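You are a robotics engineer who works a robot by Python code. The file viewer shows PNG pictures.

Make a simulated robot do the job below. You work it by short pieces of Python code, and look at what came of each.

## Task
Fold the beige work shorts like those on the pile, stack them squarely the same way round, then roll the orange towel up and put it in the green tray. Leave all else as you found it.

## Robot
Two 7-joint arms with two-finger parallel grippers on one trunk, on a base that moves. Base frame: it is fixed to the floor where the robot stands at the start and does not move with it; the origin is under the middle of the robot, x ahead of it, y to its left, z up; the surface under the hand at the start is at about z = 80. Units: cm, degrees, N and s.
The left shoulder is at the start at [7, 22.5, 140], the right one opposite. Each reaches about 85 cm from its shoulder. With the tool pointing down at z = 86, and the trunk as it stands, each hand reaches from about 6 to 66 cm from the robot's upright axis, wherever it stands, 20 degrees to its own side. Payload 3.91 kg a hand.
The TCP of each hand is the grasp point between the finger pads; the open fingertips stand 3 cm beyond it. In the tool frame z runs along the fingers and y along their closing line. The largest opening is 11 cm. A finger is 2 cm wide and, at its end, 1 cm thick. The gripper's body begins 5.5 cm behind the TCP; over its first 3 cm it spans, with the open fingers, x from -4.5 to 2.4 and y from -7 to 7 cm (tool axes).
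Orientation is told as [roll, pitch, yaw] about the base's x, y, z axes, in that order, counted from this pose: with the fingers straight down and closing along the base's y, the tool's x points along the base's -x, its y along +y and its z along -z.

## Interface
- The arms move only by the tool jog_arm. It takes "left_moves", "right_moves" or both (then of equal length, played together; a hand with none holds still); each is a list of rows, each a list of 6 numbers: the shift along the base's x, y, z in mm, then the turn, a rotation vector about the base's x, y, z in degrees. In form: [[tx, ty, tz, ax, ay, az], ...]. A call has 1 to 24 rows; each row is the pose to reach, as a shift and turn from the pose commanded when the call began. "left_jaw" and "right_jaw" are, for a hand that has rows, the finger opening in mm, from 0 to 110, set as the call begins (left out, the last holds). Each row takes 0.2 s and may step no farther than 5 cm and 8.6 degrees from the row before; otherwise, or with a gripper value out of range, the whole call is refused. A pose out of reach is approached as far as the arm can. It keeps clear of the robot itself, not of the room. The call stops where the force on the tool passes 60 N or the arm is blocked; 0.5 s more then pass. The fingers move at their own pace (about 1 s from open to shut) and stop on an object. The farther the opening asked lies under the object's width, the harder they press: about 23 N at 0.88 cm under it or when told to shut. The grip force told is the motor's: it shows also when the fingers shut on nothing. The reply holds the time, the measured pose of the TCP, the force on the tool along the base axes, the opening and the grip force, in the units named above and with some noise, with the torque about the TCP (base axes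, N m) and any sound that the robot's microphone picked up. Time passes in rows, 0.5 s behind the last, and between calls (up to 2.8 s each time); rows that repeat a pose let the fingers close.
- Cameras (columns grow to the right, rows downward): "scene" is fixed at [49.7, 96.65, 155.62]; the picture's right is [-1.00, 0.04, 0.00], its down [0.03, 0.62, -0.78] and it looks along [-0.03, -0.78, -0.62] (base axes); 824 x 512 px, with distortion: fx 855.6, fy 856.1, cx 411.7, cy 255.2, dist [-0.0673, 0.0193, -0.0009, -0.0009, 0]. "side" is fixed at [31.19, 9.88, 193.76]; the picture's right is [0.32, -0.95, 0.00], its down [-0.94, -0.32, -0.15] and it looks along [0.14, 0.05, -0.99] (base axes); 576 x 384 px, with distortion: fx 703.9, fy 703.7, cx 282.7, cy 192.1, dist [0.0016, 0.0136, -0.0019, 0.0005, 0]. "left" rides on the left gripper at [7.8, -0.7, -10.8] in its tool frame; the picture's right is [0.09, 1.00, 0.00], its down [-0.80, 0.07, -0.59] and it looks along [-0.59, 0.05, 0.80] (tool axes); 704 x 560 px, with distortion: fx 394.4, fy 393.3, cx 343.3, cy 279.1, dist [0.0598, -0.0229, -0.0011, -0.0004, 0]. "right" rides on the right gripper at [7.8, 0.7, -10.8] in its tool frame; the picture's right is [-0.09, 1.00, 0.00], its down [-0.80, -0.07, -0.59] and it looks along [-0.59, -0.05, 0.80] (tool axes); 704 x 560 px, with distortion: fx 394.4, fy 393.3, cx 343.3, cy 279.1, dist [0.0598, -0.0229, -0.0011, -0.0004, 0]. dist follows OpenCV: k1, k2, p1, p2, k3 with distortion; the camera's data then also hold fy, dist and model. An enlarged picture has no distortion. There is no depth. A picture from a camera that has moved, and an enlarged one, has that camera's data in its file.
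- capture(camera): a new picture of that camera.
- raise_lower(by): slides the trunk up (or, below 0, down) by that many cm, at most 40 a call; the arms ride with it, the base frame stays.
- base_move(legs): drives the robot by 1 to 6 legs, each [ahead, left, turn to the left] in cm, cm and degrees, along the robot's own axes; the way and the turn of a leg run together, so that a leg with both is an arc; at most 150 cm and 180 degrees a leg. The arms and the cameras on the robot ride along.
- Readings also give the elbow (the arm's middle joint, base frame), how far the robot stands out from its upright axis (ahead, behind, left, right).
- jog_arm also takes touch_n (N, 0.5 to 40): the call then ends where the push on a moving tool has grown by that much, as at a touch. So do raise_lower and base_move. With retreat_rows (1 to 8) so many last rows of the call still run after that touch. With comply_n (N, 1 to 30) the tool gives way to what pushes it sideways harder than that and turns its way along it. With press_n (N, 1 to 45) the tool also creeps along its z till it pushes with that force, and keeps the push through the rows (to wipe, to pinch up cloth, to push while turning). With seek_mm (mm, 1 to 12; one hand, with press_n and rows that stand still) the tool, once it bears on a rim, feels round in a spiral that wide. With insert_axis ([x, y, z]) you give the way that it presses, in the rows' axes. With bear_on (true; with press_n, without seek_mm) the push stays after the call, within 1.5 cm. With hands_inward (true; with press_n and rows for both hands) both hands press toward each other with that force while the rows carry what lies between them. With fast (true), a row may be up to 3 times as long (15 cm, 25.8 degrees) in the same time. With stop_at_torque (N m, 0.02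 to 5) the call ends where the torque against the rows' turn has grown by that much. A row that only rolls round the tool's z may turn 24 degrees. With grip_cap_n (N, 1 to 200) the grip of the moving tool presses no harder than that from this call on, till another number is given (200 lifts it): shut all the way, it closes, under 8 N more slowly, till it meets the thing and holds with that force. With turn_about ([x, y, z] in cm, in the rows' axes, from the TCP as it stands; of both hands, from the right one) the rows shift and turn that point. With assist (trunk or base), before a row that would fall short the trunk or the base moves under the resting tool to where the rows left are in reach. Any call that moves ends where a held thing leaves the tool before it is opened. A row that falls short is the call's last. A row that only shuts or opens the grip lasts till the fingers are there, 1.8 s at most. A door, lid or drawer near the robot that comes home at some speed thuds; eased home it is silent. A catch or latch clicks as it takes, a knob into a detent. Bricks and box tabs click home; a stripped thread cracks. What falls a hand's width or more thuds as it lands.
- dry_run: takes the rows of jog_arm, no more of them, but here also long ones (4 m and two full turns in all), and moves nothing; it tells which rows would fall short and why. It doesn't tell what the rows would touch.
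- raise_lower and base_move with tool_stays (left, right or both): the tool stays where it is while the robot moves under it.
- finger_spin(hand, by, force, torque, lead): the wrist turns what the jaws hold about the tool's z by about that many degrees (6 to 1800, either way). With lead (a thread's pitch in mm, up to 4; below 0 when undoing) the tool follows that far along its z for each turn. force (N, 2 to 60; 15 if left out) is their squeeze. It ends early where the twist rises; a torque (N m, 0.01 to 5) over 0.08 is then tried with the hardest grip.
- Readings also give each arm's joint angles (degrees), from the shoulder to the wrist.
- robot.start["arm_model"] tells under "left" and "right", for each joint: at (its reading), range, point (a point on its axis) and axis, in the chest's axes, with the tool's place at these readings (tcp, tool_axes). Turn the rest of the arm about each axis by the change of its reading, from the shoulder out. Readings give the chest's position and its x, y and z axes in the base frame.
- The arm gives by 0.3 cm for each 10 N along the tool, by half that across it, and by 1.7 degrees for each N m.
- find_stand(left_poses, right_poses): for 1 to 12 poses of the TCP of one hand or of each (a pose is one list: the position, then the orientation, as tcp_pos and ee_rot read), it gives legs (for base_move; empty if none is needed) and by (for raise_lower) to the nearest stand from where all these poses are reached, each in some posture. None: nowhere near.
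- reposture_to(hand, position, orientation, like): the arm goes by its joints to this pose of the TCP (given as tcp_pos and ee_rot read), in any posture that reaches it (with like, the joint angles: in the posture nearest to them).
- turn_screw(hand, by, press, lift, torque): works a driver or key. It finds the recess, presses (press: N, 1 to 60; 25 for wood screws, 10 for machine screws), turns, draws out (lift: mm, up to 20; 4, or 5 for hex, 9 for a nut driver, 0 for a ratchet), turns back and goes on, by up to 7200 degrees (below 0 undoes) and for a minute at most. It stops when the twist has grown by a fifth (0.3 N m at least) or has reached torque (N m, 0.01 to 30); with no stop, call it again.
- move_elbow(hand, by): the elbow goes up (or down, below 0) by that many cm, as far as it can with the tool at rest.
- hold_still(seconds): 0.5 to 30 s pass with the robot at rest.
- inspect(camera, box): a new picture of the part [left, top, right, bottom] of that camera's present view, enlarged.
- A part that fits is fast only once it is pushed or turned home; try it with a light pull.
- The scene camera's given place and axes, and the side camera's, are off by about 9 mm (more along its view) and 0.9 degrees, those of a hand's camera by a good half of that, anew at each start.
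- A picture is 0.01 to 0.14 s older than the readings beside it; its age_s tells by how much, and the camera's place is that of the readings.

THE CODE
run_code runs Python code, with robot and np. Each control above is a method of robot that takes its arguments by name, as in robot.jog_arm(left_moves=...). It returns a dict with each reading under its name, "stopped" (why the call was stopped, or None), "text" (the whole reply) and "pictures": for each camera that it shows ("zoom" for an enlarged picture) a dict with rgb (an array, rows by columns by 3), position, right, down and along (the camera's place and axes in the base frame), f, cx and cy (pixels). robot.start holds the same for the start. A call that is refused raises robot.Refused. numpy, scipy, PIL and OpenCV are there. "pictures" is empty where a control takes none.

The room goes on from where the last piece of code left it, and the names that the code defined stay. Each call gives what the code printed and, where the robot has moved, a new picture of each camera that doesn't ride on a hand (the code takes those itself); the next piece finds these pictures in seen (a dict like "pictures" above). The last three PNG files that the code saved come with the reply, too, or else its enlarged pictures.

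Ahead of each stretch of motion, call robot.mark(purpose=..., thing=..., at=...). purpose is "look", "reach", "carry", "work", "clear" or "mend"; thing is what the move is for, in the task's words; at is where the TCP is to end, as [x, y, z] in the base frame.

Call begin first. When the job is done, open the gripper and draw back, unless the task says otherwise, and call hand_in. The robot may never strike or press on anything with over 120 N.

Request:
begin()

```text
The code runs in /workdir/runs/start0.
t: 0.0
left_tcp_pos: [38.35, 36.54, 103.35]
left_ee_rot: [0.0, -0.1, 0.0]
left_ft_force: [0.0, 0.0, 0.0]
left_ft_torque: [0.0, 0.0, 0.0]
left_gripper_width: 10.99
left_grasp_force: 0.1
left_joint angles: [90.5, 77.1, -110.6, 111.9, -71.0, -7.5, 123.5]
left_elbow: [15.5, 51.3, 139.4]
right_tcp_pos: [44.06, -5.04, 96.1]
right_ee_rot: [-0.1, 0.1, -0.1]
right_ft_force: [0.0, 0.0, 0.0]
right_ft_torque: [0.0, 0.0, 0.0]
right_gripper_width: 10.99
right_grasp_force: 0.0
right_joint angles: [5.3, -1.8, -26.2, 95.4, 3.5, -100.9, 22.9]
right_elbow: [11.5, -20.7, 110.4]
trunk travel left (down, up): [-89.5, 4.5]
robot x, y, heading: [-0.18, -0.19, -0.1]
stands out: [49.0, 26.0, 59.0, 28.0]
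chest position: [0.43, 0.25, 140.0]
chest axes: [[1.0, 0.0, -0.0031], [0.0, 1.0, -0.0018], [0.0031, 0.0018, 1.0]]
at 0 s; pictures: scene, side
```

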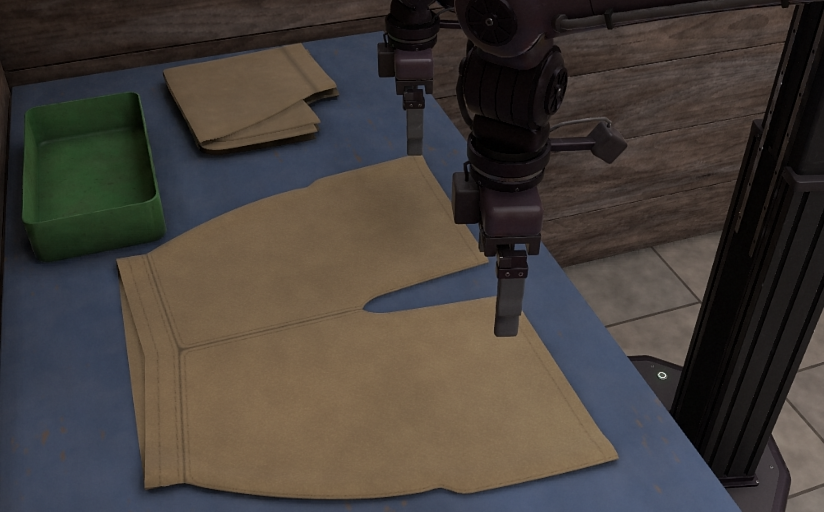

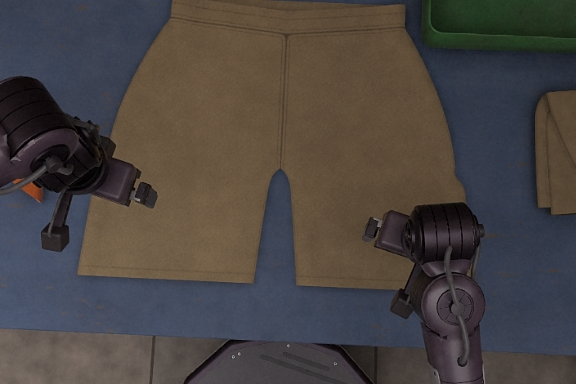

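```python
from PIL import Image
import cv2, json
print(robot.start.keys())
print(robot.start['arm_model'])
P={}
for c in ['scene','side','left','right']:
    r=robot.capture(camera=c)
    p=r['pictures'][c]
    P[c]=p
    print(c,{k:v for k,v in p.items() if k!='rgb'})
Image.fromarray(P['left']['rgb']).save('l.png')
Image.fromarray(P['right']['rgb']).save('r.png')
r=robot.inspect(camera='scene',box=[140,20,360,170])
Image.fromarray(r['pictures']['zoom']['rgb']).save('z.png')
print({k:v for k,v in r['pictures']['zoom'].items() if k!='rgb'}, r['pictures']['zoom']['rgb'].shape)
```

```text
dict_keys(['stopped', 'text', 't', 'left_tcp_pos', 'left_ee_rot', 'left_ft_force', 'left_ft_torque', 'left_gripper_width', 'left_grasp_force', 'left_joint angles', 'left_elbow', 'right_tcp_pos', 'right_ee_rot', 'right_ft_force', 'right_ft_torque', 'right_gripper_width', 'right_grasp_force', 'right_joint angles', 'right_elbow', 'trunk travel left (down, up)', 'robot x, y, heading', 'stands out', 'chest position', 'chest axes', 'pictures', 'arm_model'])
{'left': {'at': [90.47, 77.12, -110.64, 111.86, -70.97, -7.51, 123.49], 'range': [[-66.0, 170.0], [-23.0, 147.0], [-147.0, 147.0], [2.0, 144.0], [-84.0, 84.0], [-115.0, 115.0], [-172.0, 172.0]], 'point': [[6.57, 15.25, 0.07], [6.57, 22.25, 0.08], [8.57, 31.02, 0.12], [15.09, 51.08, -0.48], [38.05, 36.89, -9.83], [37.57, 36.1, -17.27], [37.61, 36.12, -22.77]], 'axis': [[0.0, -1.0, -0.0018], [-0.0113, -0.0018, 0.9999], [-0.2229, -0.9748, -0.0042], [-0.333, 0.0802, -0.9395], [-0.548, -0.8273, 0.1236], [-0.834, 0.5518, -0.0043], [-0.0075, -0.0037, 1.0]], 'slides': [False, False, False, False, False, False, False], 'tcp': [37.71, 36.17, -36.27], 'tool_axes': [[-1.0, 0.0, -0.0075], [0.0, 1.0, 0.0037], [0.0075, 0.0037, -1.0]]}, 'right': {'at': [5.28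, -1.81, -26.24, 95.42, 3.48, -100.91, 22.93], 'range': [[-66.0, 170.0], [-23.0, 147.0], [-147.0, 147.0], [2.0, 144.0], [-84.0, 84.0], [-115.0, 115.0], [-172.0, 172.0]], 'point': [[6.57, -15.75, 0.01], [6.57, -22.75, 0.0], [7.42, -22.45, -8.95], [11.2, -20.86, -29.65], [36.6, -8.27, -26.09], [43.38, -5.41, -24.64], [43.41, -5.4, -30.14]], 'axis': [[0.0, -1.0, -0.0018], [-0.9955, 0.0002, -0.0952], [0.0951, 0.0334, -0.9949], [0.4428, -0.8965, 0.0122], [0.179, 0.075, -0.981], [0.3888, -0.9213, 0.0005], [0.0047, 0.0015, -1.0]], 'slides': [False, False, False, False, False, False, False], 'tcp': [43.47, -5.38, -43.63], 'tool_axes': [[-1.0, 0.0009, -0.0047], [0.0009, 1.0, 0.0015], [0.0047, 0.0015, -1.0]]}}
scene {'position': array([ 49.7 ,  96.65, 155.62]), 'right': array([-0.999 ,  0.0445,  0.    ]), 'down': array([ 0.0276,  0.6208, -0.7835]), 'along': array([-0.0348, -0.7827, -0.6214]), 'f': 855.6, 'cx': 411.7, 'cy': 255.2, 'fy': 856.1, 'dist': array([-0.0673,  0.0193, -0.0009, -0.0009,  0.    ]), 'model': 'radial', 'age_s': 0.055}
side {'position': array([ 31.19,   9.88, 193.76]), 'right': array([ 0.3231, -0.9464,  0.    ]), 'down': array([-0.9353, -0.3193, -0.1526]), 'along': array([ 0.1444,  0.0493, -0.9883]), 'f': 703.9, 'cx': 282.7, 'cy': 192.1, 'fy': 703.7, 'dist': array([ 0.0016,  0.0136, -0.0019,  0.0005,  0.    ]), 'model': 'radial', 'age_s': 0.083}
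left {'position': array([ 30.54,  35.93, 114.23]), 'right': array([-8.90e-02,  9.96e-01,  5.00e-04]), 'down': array([0.7997, 0.0712, 0.5963]), 'along': array([ 0.5939,  0.0535, -0.8028]), 'f': 394.4, 'cx': 343.3, 'cy': 279.1, 'fy': 393.3, 'dist': array([ 0.0598, -0.0229, -0.0011, -0.0004,  0.    ]), 'model': 'radial', 'age_s': 0.029}
right {'position': array([ 36.35,  -4.31, 107.02]), 'right': array([ 0.0881,  0.9961, -0.0018]), 'down': array([ 0.8014, -0.0698,  0.594 ]), 'along': array([ 0.5915, -0.0537, -0.8045]), 'f': 394.4, 'cx': 343.3, 'cy': 279.1, 'fy': 393.3, 'dist': array([ 0.0598, -0.0229, -0.0011, -0.0004,  0.    ]), 'model': 'radial', 'age_s': 0.044}
{'position': array([ 49.7 ,  96.65, 155.62]), 'right': array([-0.999 ,  0.0445,  0.    ]), 'down': array([ 0.0276,  0.6208, -0.7835]), 'along': array([-0.0348, -0.7827, -0.6214]), 'f': 2873.1, 'cx': 959.6, 'cy': 797.0, 'age_s': 0.055} (511, 824, 3)
at 0 s; pictures: l.png, r.png, z.png
```

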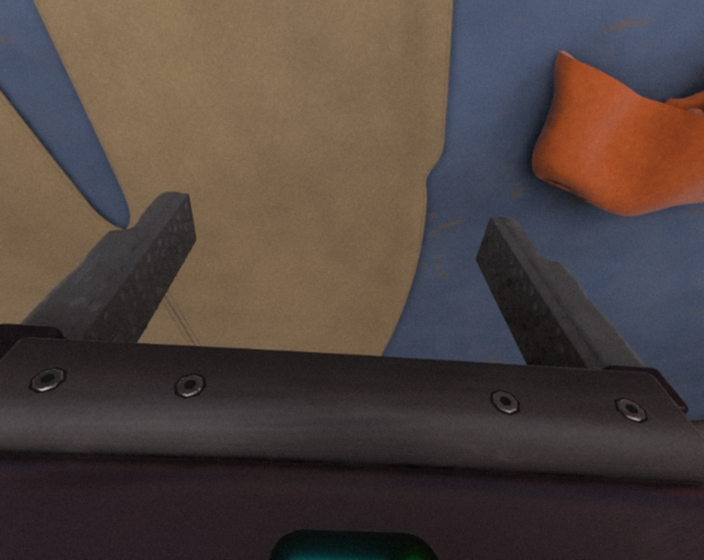

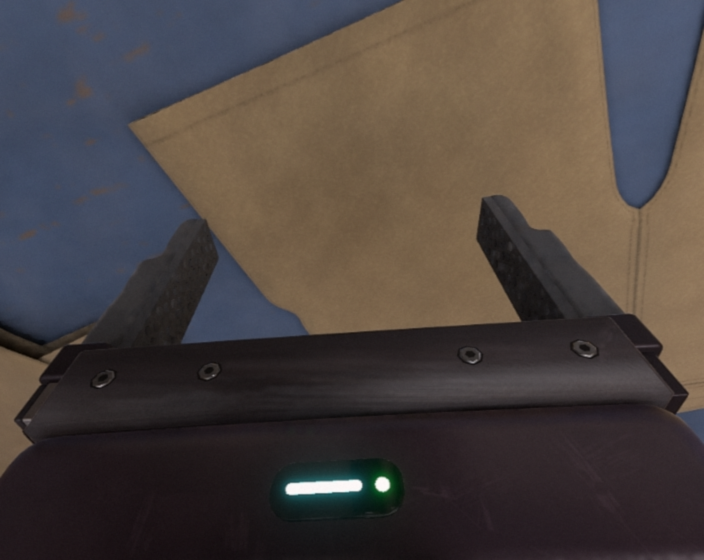

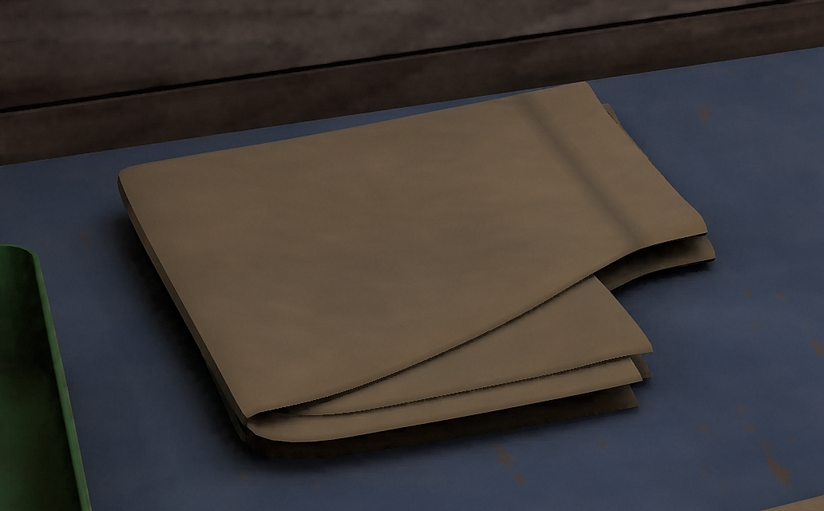

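```python
def K_of(p):
    return np.array([[p['f'],0,p['cx']],[0,p.get('fy',p['f']),p['cy']],[0,0,1.]])
def D_of(p):
    return np.array(p.get('dist',[0,0,0,0,0]),float)
def R_of(p):
    return np.array([p['right'],p['down'],p['along']],float)
def ray(p,u,v):
    n=cv2.undistortPoints(np.array([[[u,v]]],float),K_of(p),D_of(p))[0,0]
    d=R_of(p).T@np.array([n[0],n[1],1.]);return d/np.linalg.norm(d)
def hit(p,u,v,z=80.):
    d=ray(p,u,v);o=np.array(p['position']);return o+d*(z-o[2])/d[2]
def proj(p,X):
    X=np.atleast_2d(np.array(X,float))
    Xc=(X-np.array(p['position']))@R_of(p).T
    x=Xc[:,0]/Xc[:,2];y=Xc[:,1]/Xc[:,2]
    k1,k2,p1,p2,k3=D_of(p);r2=x*x+y*y
    s=1+k1*r2+k2*r2*r2+k3*r2**3
    xd=x*s+2*p1*x*y+p2*(r2+2*x*x);yd=y*s+p1*(r2+2*y*y)+2*p2*x*y
    K=K_of(p)
    out=np.stack([K[0,0]*xd+K[0,2],K[1,1]*yd+K[1,2]],1)
    out[(Xc[:,2]<0.5)|(r2>2.2)]=-1e4
    return out
def tri(obs):
    A=np.zeros((3,3));b=np.zeros(3)
    for p,u,v in obs:
        d=ray(p,u,v);M=np.eye(3)-np.outer(d,d);A+=M;b+=M@np.array(p['position'])
    X=np.linalg.solve(A,b)
    return X,[float(np.linalg.norm(np.cross(X-np.array(p['position']),ray(p,u,v)))) for p,u,v in obs]
def ortho(p,x0=10,x1=105,y0=-65,y1=75,z=80.,s=7,grid=True,gain=1.5):
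    xs=np.arange(x1,x0,-1/s);ys=np.arange(y1,y0,-1/s)
    Y,X=np.meshgrid(ys,xs)
    uv=proj(p,np.stack([X.ravel(),Y.ravel(),np.full(X.size,z)],1)).astype(np.float32)
    im=cv2.remap(p['rgb'],uv[:,0].reshape(X.shape),uv[:,1].reshape(X.shape),cv2.INTER_CUBIC)
    im=np.clip(im.astype(float)*gain,0,255).astype(np.uint8)
    if grid:
        ov=im.copy()
        st=10 if s<12 else 5
        for x in range(int(np.ceil(x0/st))*st,int(x1)+1,st):
            r=int(round((x1-x)*s));cv2.line(ov,(0,r),(im.shape[1],r),(255,255,255),1);cv2.putText(im,str(x),(2,r-2),0,0.4,(255,255,0),1);cv2.putText(ov,str(x),(2,r-2),0,0.4,(255,255,0),1)
        for y in range(int(np.ceil(y0/st))*st,int(y1)+1,st):
            c=int(round((y1-y)*s));cv2.line(ov,(c,0),(c,im.shape[0]),(255,255,255),1);cv2.putText(im,str(y),(c+2,12),0,0.4,(255,255,0),1);cv2.putText(ov,str(y),(c+2,12),0,0.4,(255,255,0),1)
        im=cv2.addWeighted(im,0.75,ov,0.25,0)
    return im
def save(n,im): Image.fromarray(im).save(n)
def bright(im,g=1.6): return np.clip(im.astype(float)*g,0,255).astype(np.uint8)
save('a.png',ortho(P['scene']))
save('b.png',ortho(P['side']))
r=robot.inspect(camera='side',box=[476,70,576,230]);save('c.png',bright(r['pictures']['zoom']['rgb']))
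```

```text
at 0 s; pictures: a.png, b.png, c.png
```

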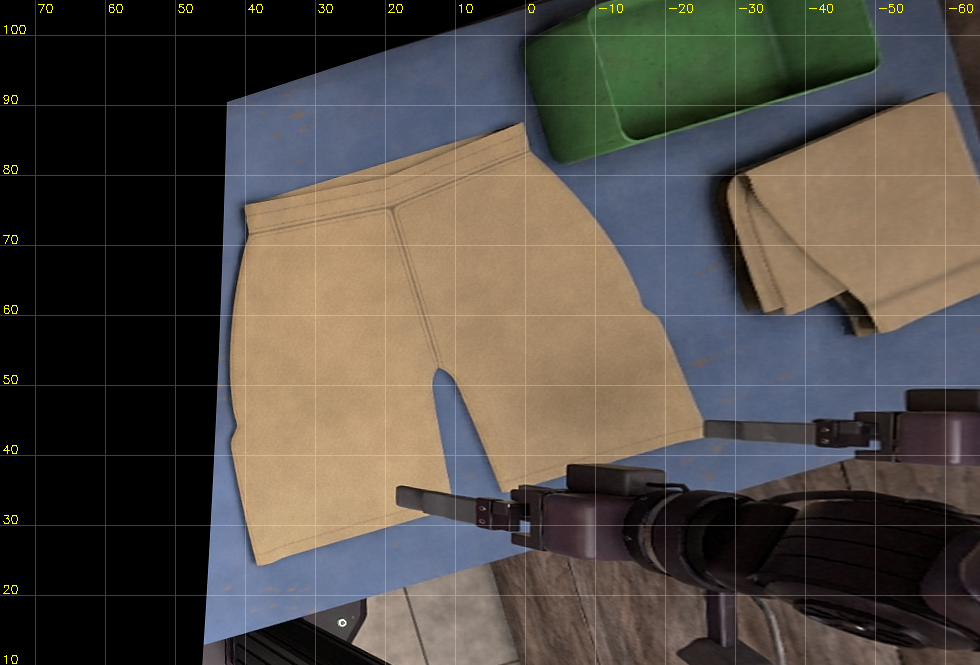

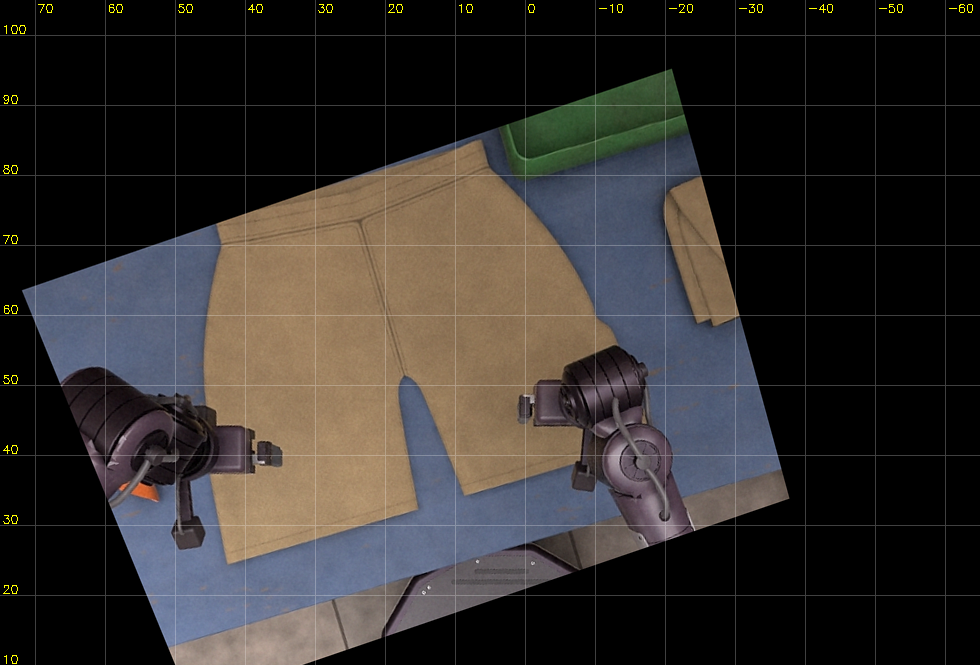

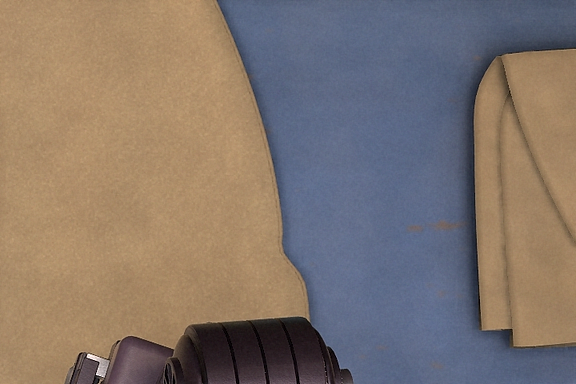

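```python
S,T,L,Rr=P['scene'],P['side'],P['left'],P['right']
pts={
'crotch':[(S,363,309),(T,280,168),(L,129,229),(Rr,638,208)],
'Lout':[(S,619,459),(T,78,274)],
'Rin':[(S,489,263),(T,297,285)],
'Rout':[(S,421,154),(Rr,130,124)],
'WR':[(S,117,259),(T,405,5)],
'WC':[(S,181,349),(T,287,35)],
'Ln':[(S,441,488),(L,427,180)],
'Rn':[(S,310,186),(T,456,175)],
}
for k,o in pts.items():
    X,e=tri(o);print(k,X.round(1),np.round(e,2),[hit(*a).round(1)[:2] for a in o])
save('a.png',ortho(L,x0=10,x1=70,y0=0,y1=75,s=12,gain=1.2))
save('b.png',ortho(Rr,x0=20,x1=90,y0=-50,y1=30,s=12,gain=1.2))
```

```text
crotch [51.6 16.3 81.1] [1.83 0.95 1.12 0.95] [array([52.4, 12.5]), array([51.5, 17.3]), array([51.7, 16.9]), array([51.6, 16. ])]
Lout [25.1 41.3 83.5] [0.35 0.35] [array([24.3, 38.5]), array([24.6, 42.4])]
Rin [34.8  8.4 83.8] [0.64 0.64] [array([34.7,  3.6]), array([34.3,  8.5])]
Rout [ 42.3 -16.5  85.2] [1. 1.] [array([ 42.7, -25.7]), array([ 42.5, -18.8])]
WR [84.1  6.4 84.3] [1.03 1.03] [array([87.4,  0.4]), array([85. ,  6.3])]
WC [73.1 23.1 83.7] [0.88 0.88] [array([75.2, 19. ]), array([73.5, 23.6])]
Ln [43.7 43.8 82.8] [0.75 0.75] [array([44.1, 41.3]), array([44. , 44.8])]
Rn [59.3 -9.7 84.6] [0.78 0.78] [array([ 60.8, -16.9]), array([ 59.7, -10.4])]
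at 0 s; pictures: a.png, b.png
```

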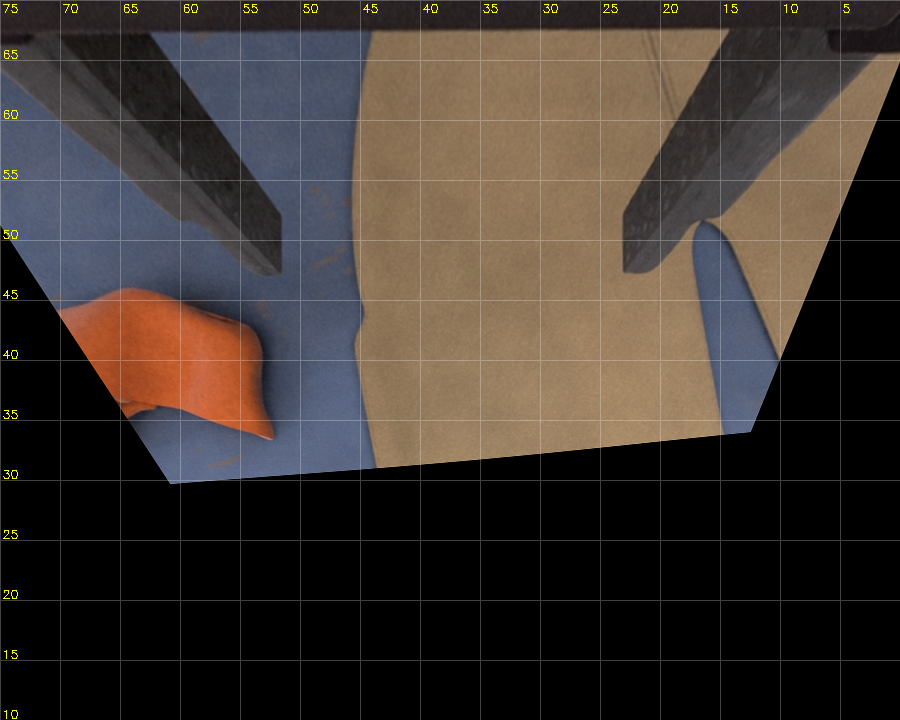

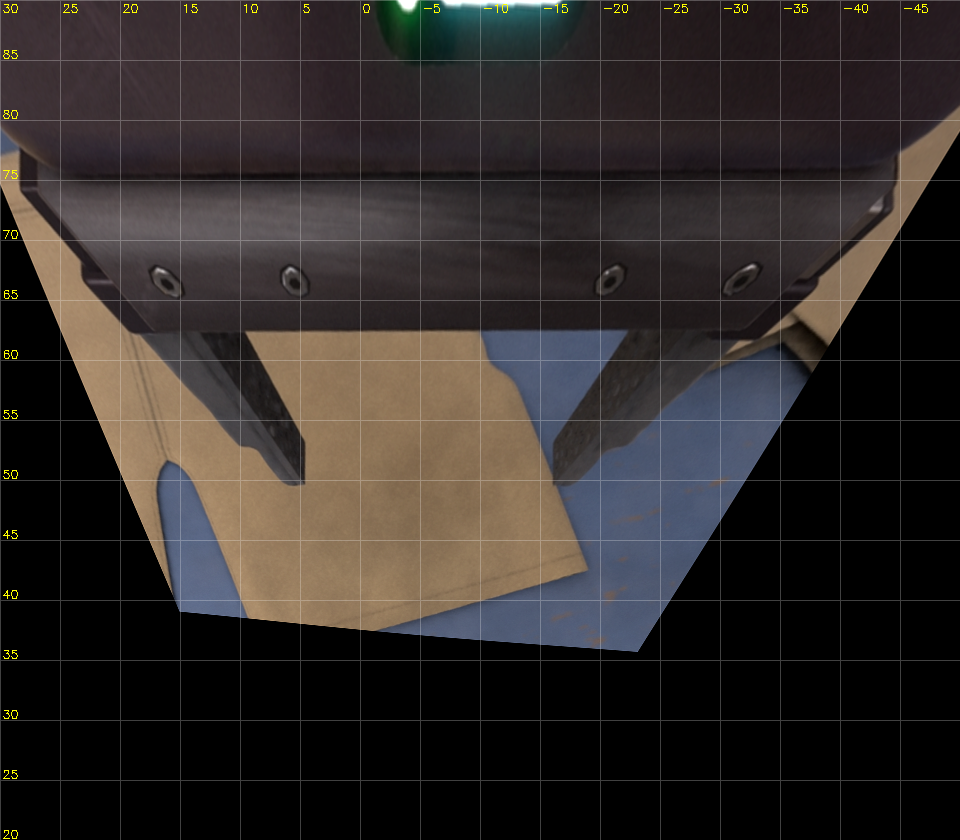

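```python
def zoom(cam,box,name=None,g=1.8):
    p=robot.inspect(camera=cam,box=box)['pictures']['zoom']
    if name: save(name,bright(p['rgb'],g))
    return p
z1=zoom('scene',[240,75,350,150],'a.png',2.2)
z2=zoom('scene',[160,95,270,165],'b.png',2.2)
z3=zoom('scene',[250,35,360,105],'c.png',2.2)
```

```text
at 0 s; pictures: a.png, b.png, c.png
```

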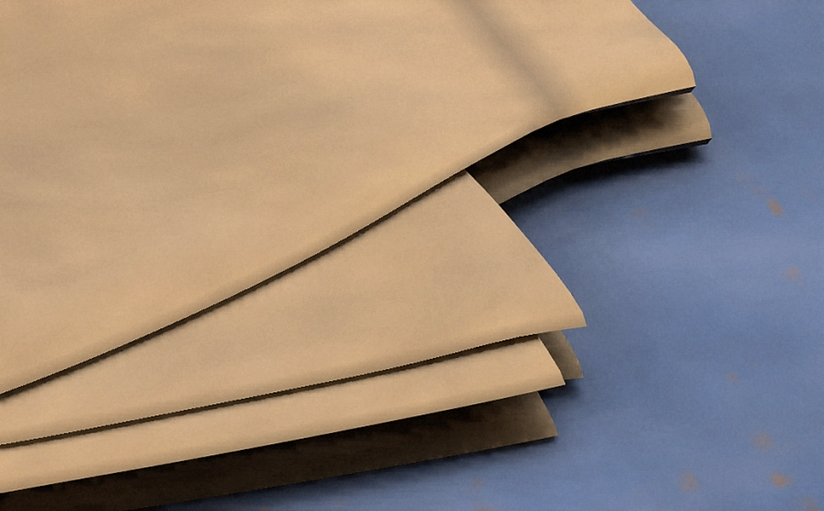

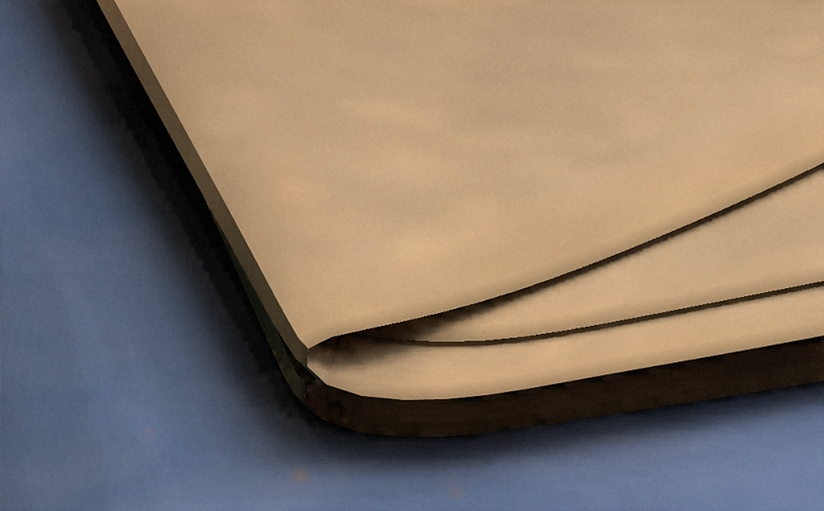

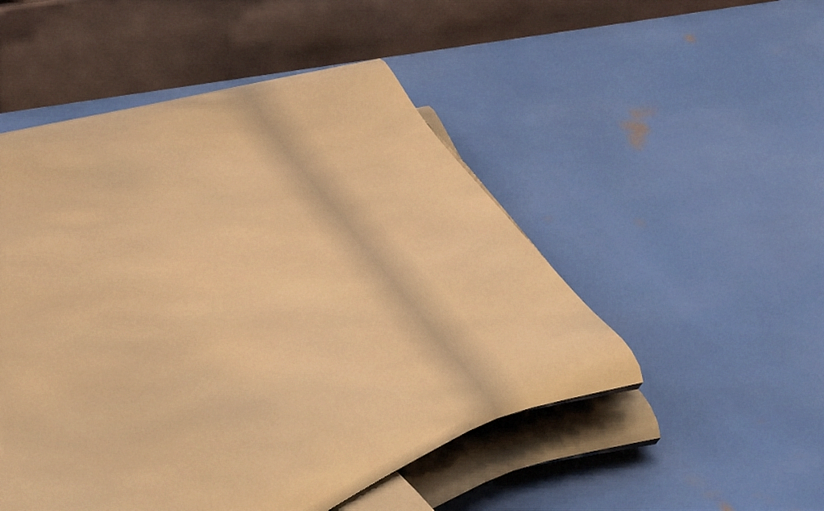

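```python
def tile(items,half=16,k=8,cols=5):
    ims=[]
    for name,p,u,v in items:
        im=cv2.copyMakeBorder(p['rgb'],40,40,40,40,cv2.BORDER_CONSTANT)
        c=im[v-half+40:v+half+41,u-half+40:u+half+41]
        c=cv2.resize(bright(c,1.7),None,fx=k,fy=k,interpolation=cv2.INTER_CUBIC)
        m=half*k+k//2
        cv2.drawMarker(c,(m,m),(255,0,0),cv2.MARKER_CROSS,9,1)
        cv2.putText(c,f'{name} {u},{v}',(3,14),0,0.45,(255,255,255),1)
        ims.append(c)
    while len(ims)%cols: ims.append(np.zeros_like(ims[0]))
    return np.vstack([np.hstack(ims[i:i+cols]) for i in range(0,len(ims),cols)])
items=[]
for k,o in pts.items():
    for p,u,v in o: items.append((k,p,u,v))
items+= [('WL',S,146,488),('WL',T,172,0)]
save('a.png',tile(items,half=12,k=8))
```

```text
at 0 s; pictures: a.png
```

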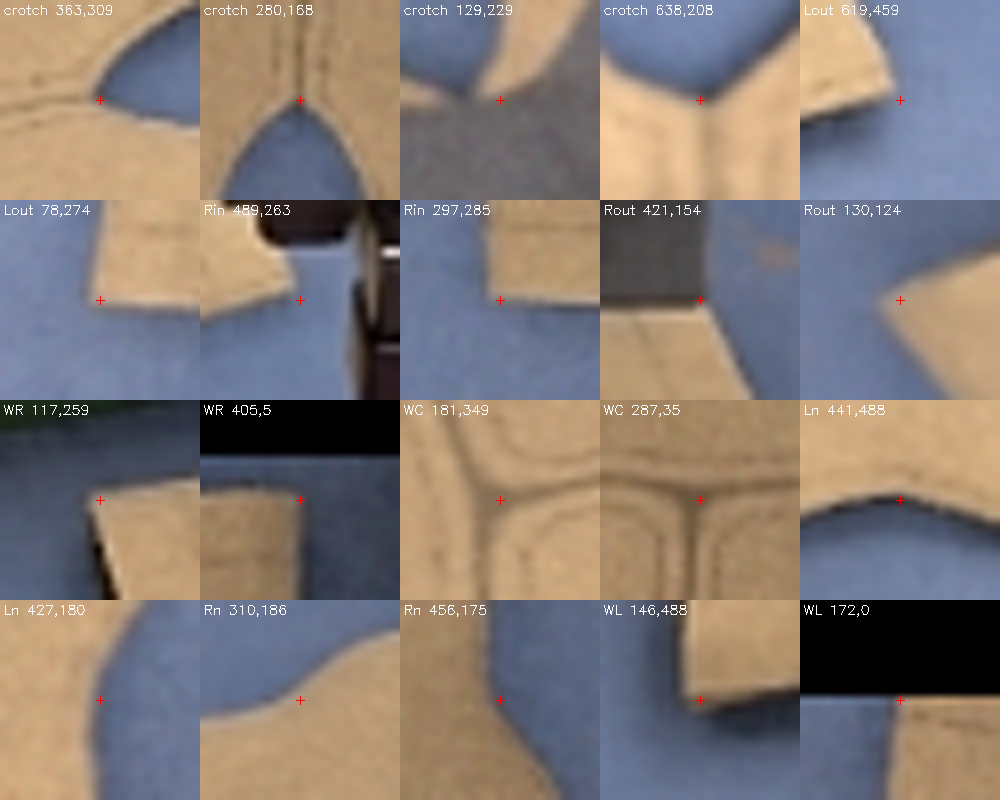

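```python
from scipy.optimize import least_squares
from scipy.spatial.transform import Rotation as Rot
print(proj(S,[[44.06,1.46,93.1],[38.35,43.04,100.35],[44.06,-10.5,93.1],[38.35,31.04,100.35]]))
print(proj(T,[[44.06,1.46,93.1],[38.35,30.04,100.35]]))
z=zoom('scene',[470,280,560,350],'a.png',2.5); zA=z
z=zoom('scene',[380,100,470,170],'b.png',2.5); zB=z
z=zoom('side',[100,160,190,220],'c.png',2.5); zC=z
for z,X in [(zA,[[37.35,43.04,100.35],[39.35,43.04,100.35]]),(zB,[[43.06,1.46,93.1],[45.06,1.46,93.1]]),(zC,[[37.35,30.04,100.35],[39.35,30.04,100.35]])]:
    print(proj(z,X))
```

```text
[[422.22604219 177.83340319]
 [511.30754213 363.29125357]
 [417.70667776 132.11212361]
 [495.28498324 277.64587292]]
[[367.27913843 233.99071731]
 [157.64093458 200.41407568]]
[[465.75898203 604.57618614]
 [304.35653624 609.76822267]]
[[445.90973674 566.54696991]
 [336.48946852 569.22656492]]
[[351.93537808 302.89701144]
 [385.20172982 213.52049533]]
at 0 s; pictures: a.png, b.png, c.png
```

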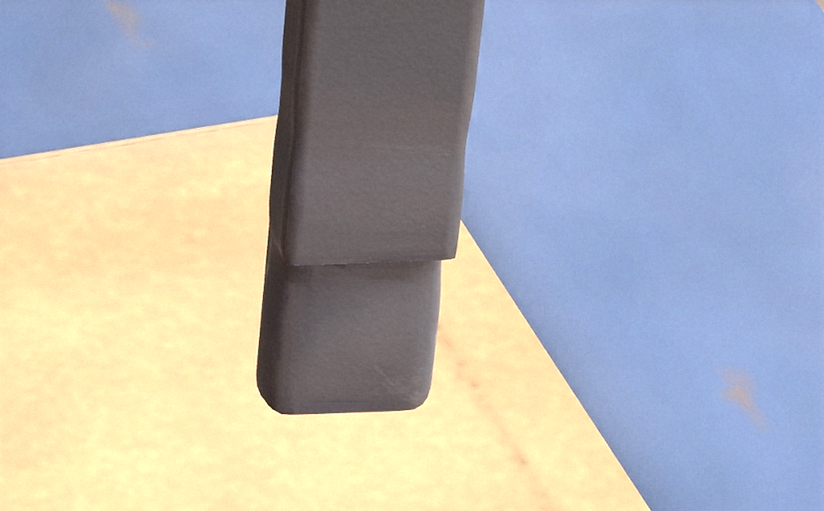

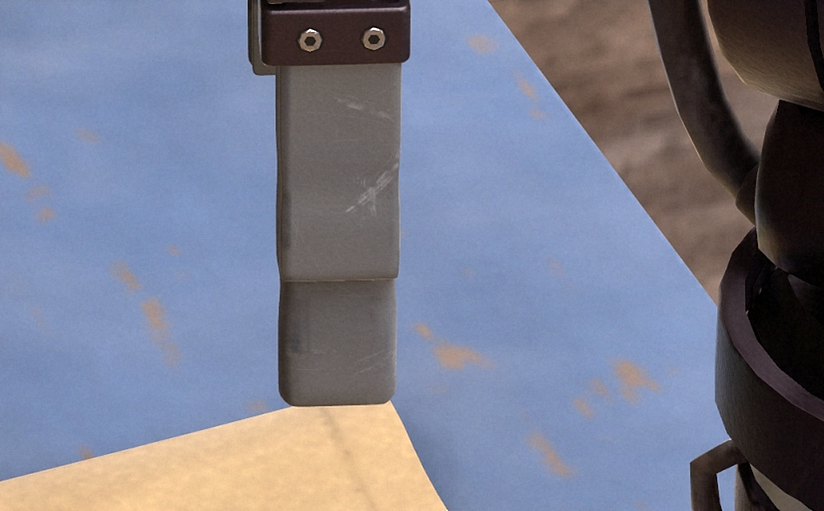

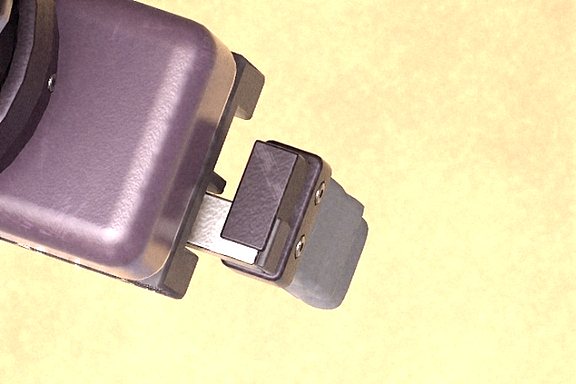

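```python
def corr(p,c):
    q=dict(p);Rm=Rot.from_rotvec(np.radians(c[3:])).as_matrix()
    q['position']=np.array(p['position'])+c[:3]
    for k in ['right','down','along']: q[k]=Rm@np.array(p[k])
    return q
obs={'crotch':[('S',362,308.5),('T',280,168),('R',638,208),('L',124.5,229)],
'Lout':[('S',618.3,458),('T',76.7,274.3)],
'Rin':[('S',488.5,262),('T',295.6,285)],
'Rout':[('S',421.5,154.5),('R',127.3,124)],
'WR':[('S',115.5,258.5),('T',405,4)],
'WC':[('S',179.5,349),('T',286,34)],
'Ln':[('S',441,487),('L',425.5,183)],
'Rn':[('S',307,187.5),('T',454.5,173)]}
cams={'S':S,'T':T,'L':L,'R':Rr};ci={'S':0,'T':1,'L':2,'R':3}
names=list(obs)
def res(x):
    C=x[:24].reshape(4,6);z=x[24];XY=x[25:].reshape(-1,2);r=[]
    for i,n in enumerate(names):
        for c,u,v in obs[n]:
            r+=list((proj(corr(cams[c],C[ci[c]]),[[*XY[i],z]])[0]-[u,v])/(1.0 if c in 'ST' else 2.0))
    r+=list((proj(corr(zA,C[0]),[[38.35,43.04,100.4]])[0]-[343,413])/12)
    r+=list((proj(corr(zB,C[0]),[[44.06,1.46,93.15]])[0]-[337,405])/10)
    r+=list((proj(corr(zC,C[1]),[[38.35,30.04,100.4]])[0]-[352,264])/10)
    for i,s in enumerate([1,1,0.5,0.5]):
        r+=list(C[i,:3]/(0.9*s))+list(C[i,3:]/(0.9*s))
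    r.append((z-80.5)/2)
    return np.array(r)
x0=np.r_[np.zeros(24),80.5,np.array([hit(T if any(o[0]=='T' for o in obs[n]) else cams[obs[n][1][0]],*[o for o in obs[n] if o[0]!='S'][0][1:])[:2] for n in names]).ravel()]
sol=least_squares(res,x0);C=sol.x[:24].reshape(4,6)
print(C.round(2),sol.x[24],np.round(sol.fun,1))
TH=np.radians(16.5);U=np.array([np.cos(TH),np.sin(TH),0]);V=np.array([-np.sin(TH),np.cos(TH),0]);Z=np.array([0,0,1.])
def uv(X): X=np.array(X,float);return np.array([X[0]*U[0]+X[1]*U[1],X[0]*V[0]+X[1]*V[1]]+([X[2]] if len(X)>2 else []))
def W(u,v,z): return u*U+v*V+z*Z
for n,xy in zip(names,sol.x[25:].reshape(-1,2)): print(n,xy.round(1),uv(xy).round(1))
def fix(p,cam): return corr(p,C[{'scene':0,'side':1}[cam]]) if cam in('scene','side') else p
def orthoT(p,u0=20,u1=110,v0=-90,v1=60,z=80.5,s=7,gain=1.5,grid=True):
    us=np.arange(u1,u0,-1/s);vs=np.arange(v1,v0,-1/s)
    Vv,Uu=np.meshgrid(vs,us)
    X=Uu.ravel()[:,None]*U+Vv.ravel()[:,None]*V+z*Z
    q=proj(p,X).astype(np.float32)
    im=bright(cv2.remap(p['rgb'],q[:,0].reshape(Uu.shape),q[:,1].reshape(Uu.shape),cv2.INTER_CUBIC),gain)
    if grid:
        ov=im.copy();st=10 if s<10 else 5
        for x in range(int(np.ceil(u0/st))*st,int(u1)+1,st):
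            r=int(round((u1-x)*s));cv2.line(ov,(0,r),(im.shape[1],r),(255,255,255),1)
        for y in range(int(np.ceil(v0/st))*st,int(v1)+1,st):
            c=int(round((v1-y)*s));cv2.line(ov,(c,0),(c,im.shape[0]),(255,255,255),1)
        im=cv2.addWeighted(im,0.75,ov,0.25,0)
        for x in range(int(np.ceil(u0/st))*st,int(u1)+1,st): cv2.putText(im,str(x),(2,int(round((u1-x)*s))-2),0,0.4,(255,255,0),1)
        for y in range(int(np.ceil(v0/st))*st,int(v1)+1,st): cv2.putText(im,str(y),(int(round((v1-y)*s))+2,12),0,0.4,(255,255,0),1)
    return im
save('a.png',orthoT(fix(S,'scene'),z=sol.x[24]))
save('b.png',orthoT(fix(T,'side'),z=sol.x[24]))
```

```text
[[ 0.13  0.57 -1.21  0.81  0.17 -0.46]
 [-0.1   0.08  0.16 -0.27 -0.11 -0.24]
 [-0.11 -0.01 -0.13 -0.15  0.06  0.38]
 [-0.44  0.24  0.61  0.35  0.04 -0.23]] 80.29235534448921 [ 0.7 -1.  -0.2 -0.1  0.4  0.5  0.2  0.7 -0.5  0.7  0.4  1.   0.3 -0.7
 -0.3 -0.6 -0.6  0.5 -0.2 -0.4  0.1  0.9  0.7  0.1  0.3  0.   0.1 -0.4
 -0.4  0.2 -0.2 -0.8 -0.4 -0.6 -0.5  0.3  0.1 -0.1  0.6 -0.  -0.3 -0.4
  0.1  0.6 -1.3  0.9  0.2 -0.5 -0.1  0.1  0.2 -0.3 -0.1 -0.3 -0.2 -0.
 -0.3 -0.3  0.1  0.8 -1.   0.5  1.4  0.8  0.1 -0.5 -0.1]
crotch [51.6 16.8] [54.2  1.4]
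Lout [24.6 41.9] [35.5 33.2]
Rin [34.4  8.3] [35.3 -1.8]
Rout [ 42.  -18.7] [ 35.  -29.9]
WR [85.3  5.5] [ 83.4 -18.9]
WC [73.8 23.1] [77.3  1.2]
Ln [43.8 44.5] [54.6 30.2]
Rn [ 59.9 -10.6] [ 54.4 -27.2]
at 0 s; pictures: a.png, b.png
```

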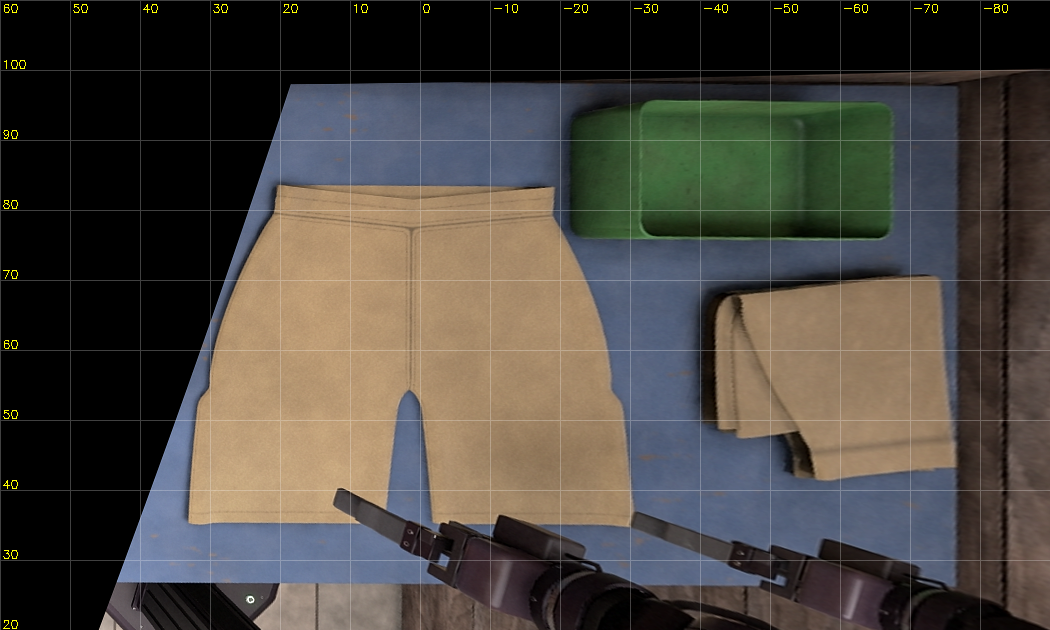

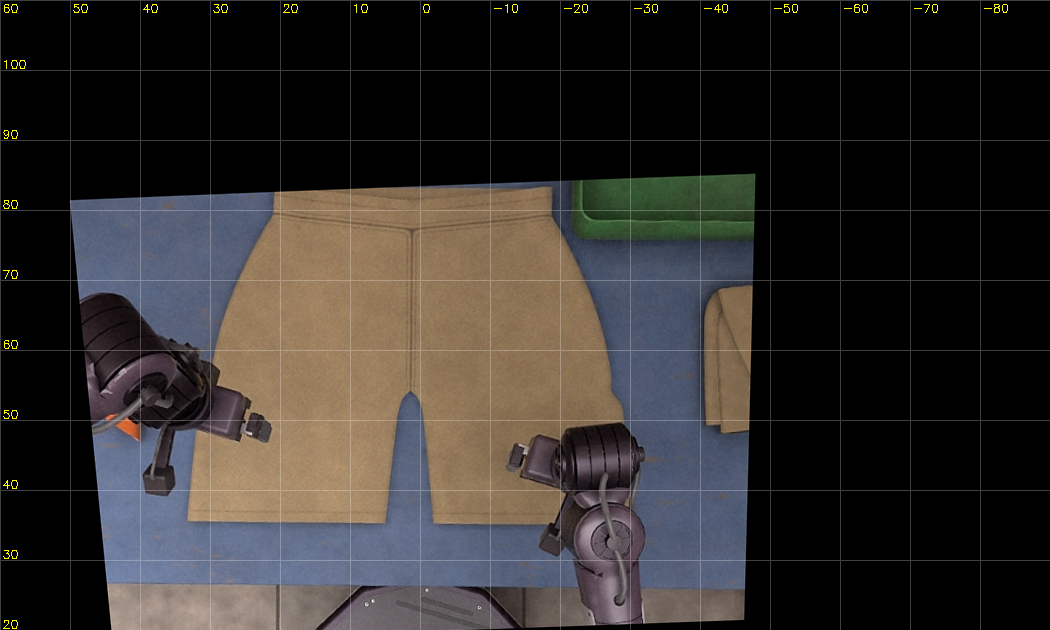

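```python
zs=zoom('side',[476,70,576,230]); zs=fix(zs,'side')
Z1,Z2,Z3=[fix(a,'scene') for a in (z1,z2,z3)]
for n,o in {'farleft':[(Z2,307,349),(zs,502,54)],'hemUp':[(Z1,585,326),(zs,513,346)],'hemLow':[(Z1,564,386),(zs,482,329)]}.items():
    X,e=tri(o);print(n,uv(X).round(1),np.round(e,2))
Sc=fix(S,'scene');Tc=fix(T,'side')
for z in [80.3,81.5,82.5,83.5]:
    print(z,'waistL',uv(hit(Z3,641,382,z)).round(1),'waistR',uv(hit(Z3,383,59,z)).round(1),'farR',uv(hit(Sc,164,69,z)).round(1),'farL',uv(hit(Z2,307,349,z)).round(1), 'lowWaistL',uv(hit(Z3,659,440,z)).round(1),'lowHem',uv(hit(Z1,555,436,z)).round(1))
# tray rim near-left corner
X,e=tri([(Sc,158,195),(Tc,433,30)]);print('tray',uv(X).round(1),e)
zoom('scene',[600,100,824,512],'a.png',3.0)
zoom('side',[160,300,400,384],'b.png',2.0)
save('c.png',orthoT(Sc,u0=30,u1=80,v0=-85,v1=-30,z=83,s=16))
```

```text
farleft [ 68.  -41.8  82.4] [0.02 0.02]
hemUp [ 48.1 -42.4  81.8] [0.08 0.08]
hemLow [ 49.2 -40.5  81.4] [0.04 0.04]
80.3 waistL [ 41.6 -56.2  80.3] waistR [ 43.3 -76.3  80.3] farR [ 70.3 -74.1  80.3] farL [ 67.8 -45.3  80.3] lowWaistL [ 42.  -53.2  80.3] lowHem [ 49.6 -40.1  80.3]
81.5 waistL [ 42.2 -54.   81.5] waistR [ 43.8 -73.8  81.5] farR [ 70.4 -71.6  81.5] farL [ 67.9 -43.3  81.5] lowWaistL [ 42.5 -51.   81.5] lowHem [ 50.  -38.2  81.5]
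82.5 waistL [ 42.6 -52.2  82.5] waistR [ 44.3 -71.7  82.5] farR [ 70.5 -69.5  82.5] farL [ 68.  -41.6  82.5] lowWaistL [ 43.  -49.3  82.5] lowHem [ 50.4 -36.6  82.5]
83.5 waistL [ 43.1 -50.4  83.5] waistR [ 44.7 -69.6  83.5] farR [ 70.6 -67.4  83.5] farL [ 68.1 -39.9  83.5] lowWaistL [ 43.4 -47.5  83.5] lowHem [ 50.7 -35.   83.5]
tray [ 76.1 -22.1  87.2] [0.03702417620585672, 0.037024176205850357]
at 0 s; pictures: a.png, b.png, c.png
```

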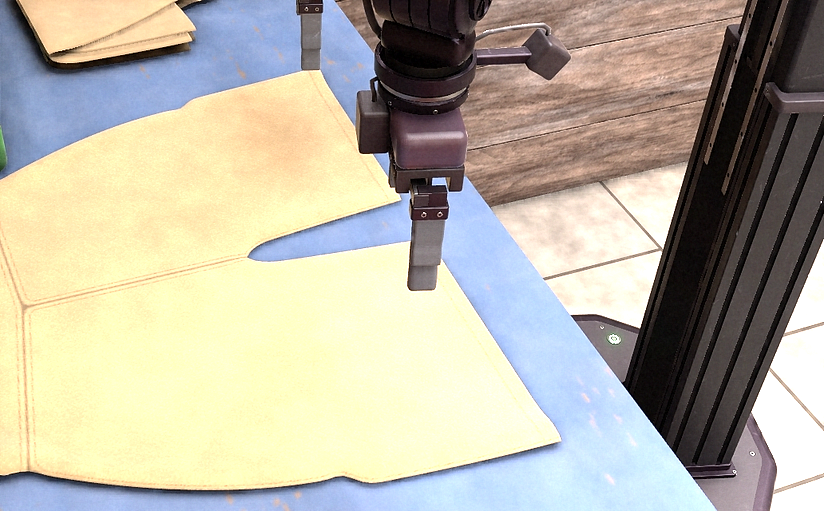

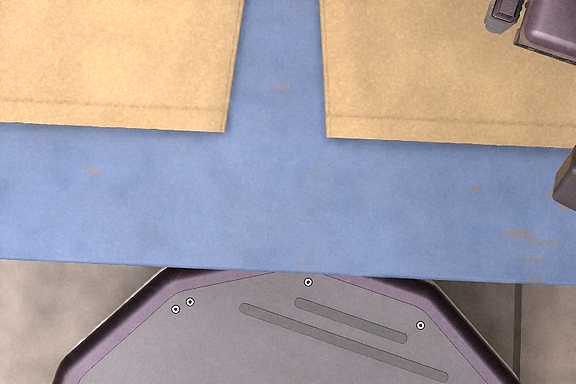

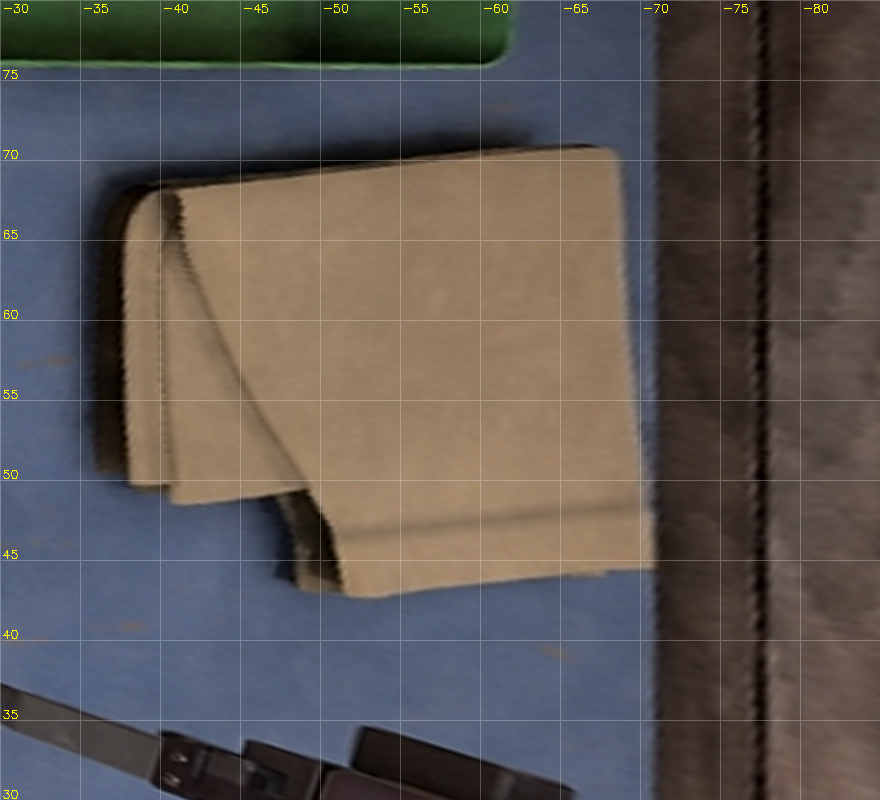

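```python
print('wall',uv(hit(Sc,600,257,0)).round(1),uv(hit(Sc,715,236,0)).round(1))
for u in [70,80,90,100]:
    r=robot.find_stand(right_poses=[[*W(u,-16,83),0,0,16.5]])
    print(u,r['text'])
r=robot.find_stand(right_poses=[[*W(80,-16,83),0,0,16.5],[*W(80,18,84),0,0,16.5],[*W(80,1,102),0,0,16.5]],left_poses=[[*W(38,-27,83),0,0,16.5],[*W(38,30,84),0,0,16.5],[*W(38,1,112),0,0,16.5]])
print(r)
r=robot.find_stand(left_poses=[[*W(80,-16,83),0,0,16.5],[*W(80,18,84),0,0,16.5],[*W(80,1,102),0,0,16.5]],right_poses=[[*W(38,-27,83),0,0,16.5],[*W(38,30,84),0,0,16.5],[*W(38,1,112),0,0,16.5]])
print(r)
print(robot.start['text'])
```

```text
wall [-38.9 -80.6   0. ] [-76.3 -77.9   0. ]
70 legs: [[22.5, 15.0, 0.0]]
by: -10.0
80 legs: [[22.5, 22.5, 0.0]]
by: -30.0
90 legs: [[22.5, 15.0, 0.0], [0.0, 0.0, 30.0]]
by: -30.0
100 legs: [[22.5, 0.0, 0.0], [0.0, 0.0, 60.0]]
by: -30.0
{'stopped': None, 'text': 'legs: None\nby: None', 'legs': None, 'by': None, 'pictures': {}}
{'stopped': None, 'text': 'legs: None\nby: None', 'legs': None, 'by': None, 'pictures': {}}
t: 0.0
left_tcp_pos: [38.35, 36.54, 103.35]
left_ee_rot: [0.0, -0.1, 0.0]
left_ft_force: [0.0, 0.0, 0.0]
left_ft_torque: [0.0, 0.0, 0.0]
left_gripper_width: 10.99
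left_grasp_force: 0.1
left_joint angles: [90.5, 77.1, -110.6, 111.9, -71.0, -7.5, 123.5]
left_elbow: [15.5, 51.3, 139.4]
right_tcp_pos: [44.06, -5.04, 96.1]
right_ee_rot: [-0.1, 0.1, -0.1]
right_ft_force: [0.0, 0.0, 0.0]
right_ft_torque: [0.0, 0.0, 0.0]
right_gripper_width: 10.99
right_grasp_force: 0.0
right_joint angles: [5.3, -1.8, -26.2, 95.4, 3.5, -100.9, 22.9]
right_elbow: [11.5, -20.7, 110.4]
trunk travel left (down, up): [-89.5, 4.5]
robot x, y, heading: [-0.18, -0.19, -0.1]
stands out: [49.0, 26.0, 59.0, 28.0]
chest position: [0.43, 0.25, 140.0]
chest axes: [[1.0, 0.0, -0.0031], [0.0, 1.0, -0.0018], [0.0031, 0.0018, 1.0]]
at 0 s; pictures: scene, side
```

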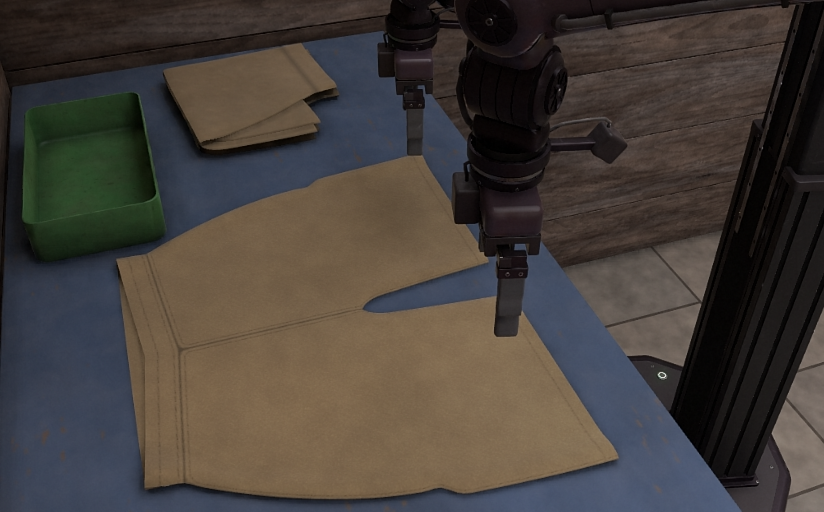

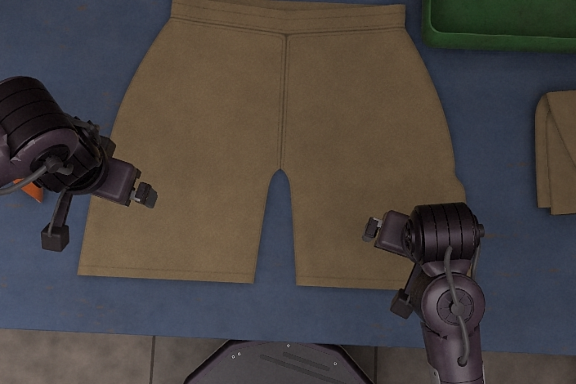

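```python
def hity(p,u,v,y):
    d=ray(p,u,v);o=np.array(p['position']);return o+d*(y-o[1])/d[1]
for px in [(672,412),(752,124),(795,30),(706,440),(722,480),(757,484),(790,175),(824,170)]:
    print(px,[hity(Sc,*px,y).round(1) for y in (-7,0,7)])
for px in [(222,341),(290,342),(330,345),(370,368),(186,380),(200,365)]:
    print(px,[hit(Tc,*px,z).round(1) for z in (15,25)])
save('a.png',bright(cv2.resize(S['rgb'][0:512,560:824],None,fx=2,fy=2,interpolation=cv2.INTER_CUBIC),3))
save('b.png',bright(cv2.resize(S['rgb'][0:360,340:700],None,fx=2.5,fy=2.5,interpolation=cv2.INTER_CUBIC),3))
```

```text
(672, 412) [array([-6.1, -7. , 28.4]), array([-2.4,  0. , 36.9]), array([ 1.4,  7. , 45.4])]
(752, 124) [array([-5.3, -7. , 91.8]), array([-1.6,  0. , 96. ]), array([  2.1,   7. , 100.2])]
(795, 30) [array([ -7.6,  -7. , 106.4]), array([ -3.8,   0. , 109.6]), array([1.000e-01, 7.000e+00, 1.128e+02])]
(706, 440) [array([-15. ,  -7. ,  19.3]), array([-10.6,   0. ,  28.4]), array([-6.3,  7. , 37.4])]
(722, 480) [array([-21.7,  -7. ,   5.5]), array([-16.9,   0. ,  15.5]), array([-12.1,   7. ,  25.5])]
(757, 484) [array([-30. ,  -7. ,   3.3]), array([-24.6,   0. ,  13.5]), array([-19.3,   7. ,  23.6])]
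(790, 175) [array([-13.7,  -7. ,  82.7]), array([-9.4,  0. , 87.5]), array([-5.2,  7. , 92.4])]
(824, 170) [array([-18.9,  -7. ,  83.5]), array([-14.3,   0. ,  88.3]), array([-9.7,  7. , 93. ])]
(222, 341) [array([17.2, 20.3, 15. ]), array([18. , 19.7, 25. ])]
(290, 342) [array([22.3,  4.2, 15. ]), array([22.8,  4.5, 25. ])]
(330, 345) [array([24.8, -5.5, 15. ]), array([25.2, -4.7, 25. ])]
(370, 368) [array([ 22.7, -16.7,  15. ]), array([ 23.1, -15.2,  25. ])]
(186, 380) [array([ 5.4, 25.6, 15. ]), array([ 6.8, 24.7, 25. ])]
(200, 365) [array([ 9.9, 23.5, 15. ]), array([11.1, 22.8, 25. ])]
at 0 s; pictures: a.png, b.png
```

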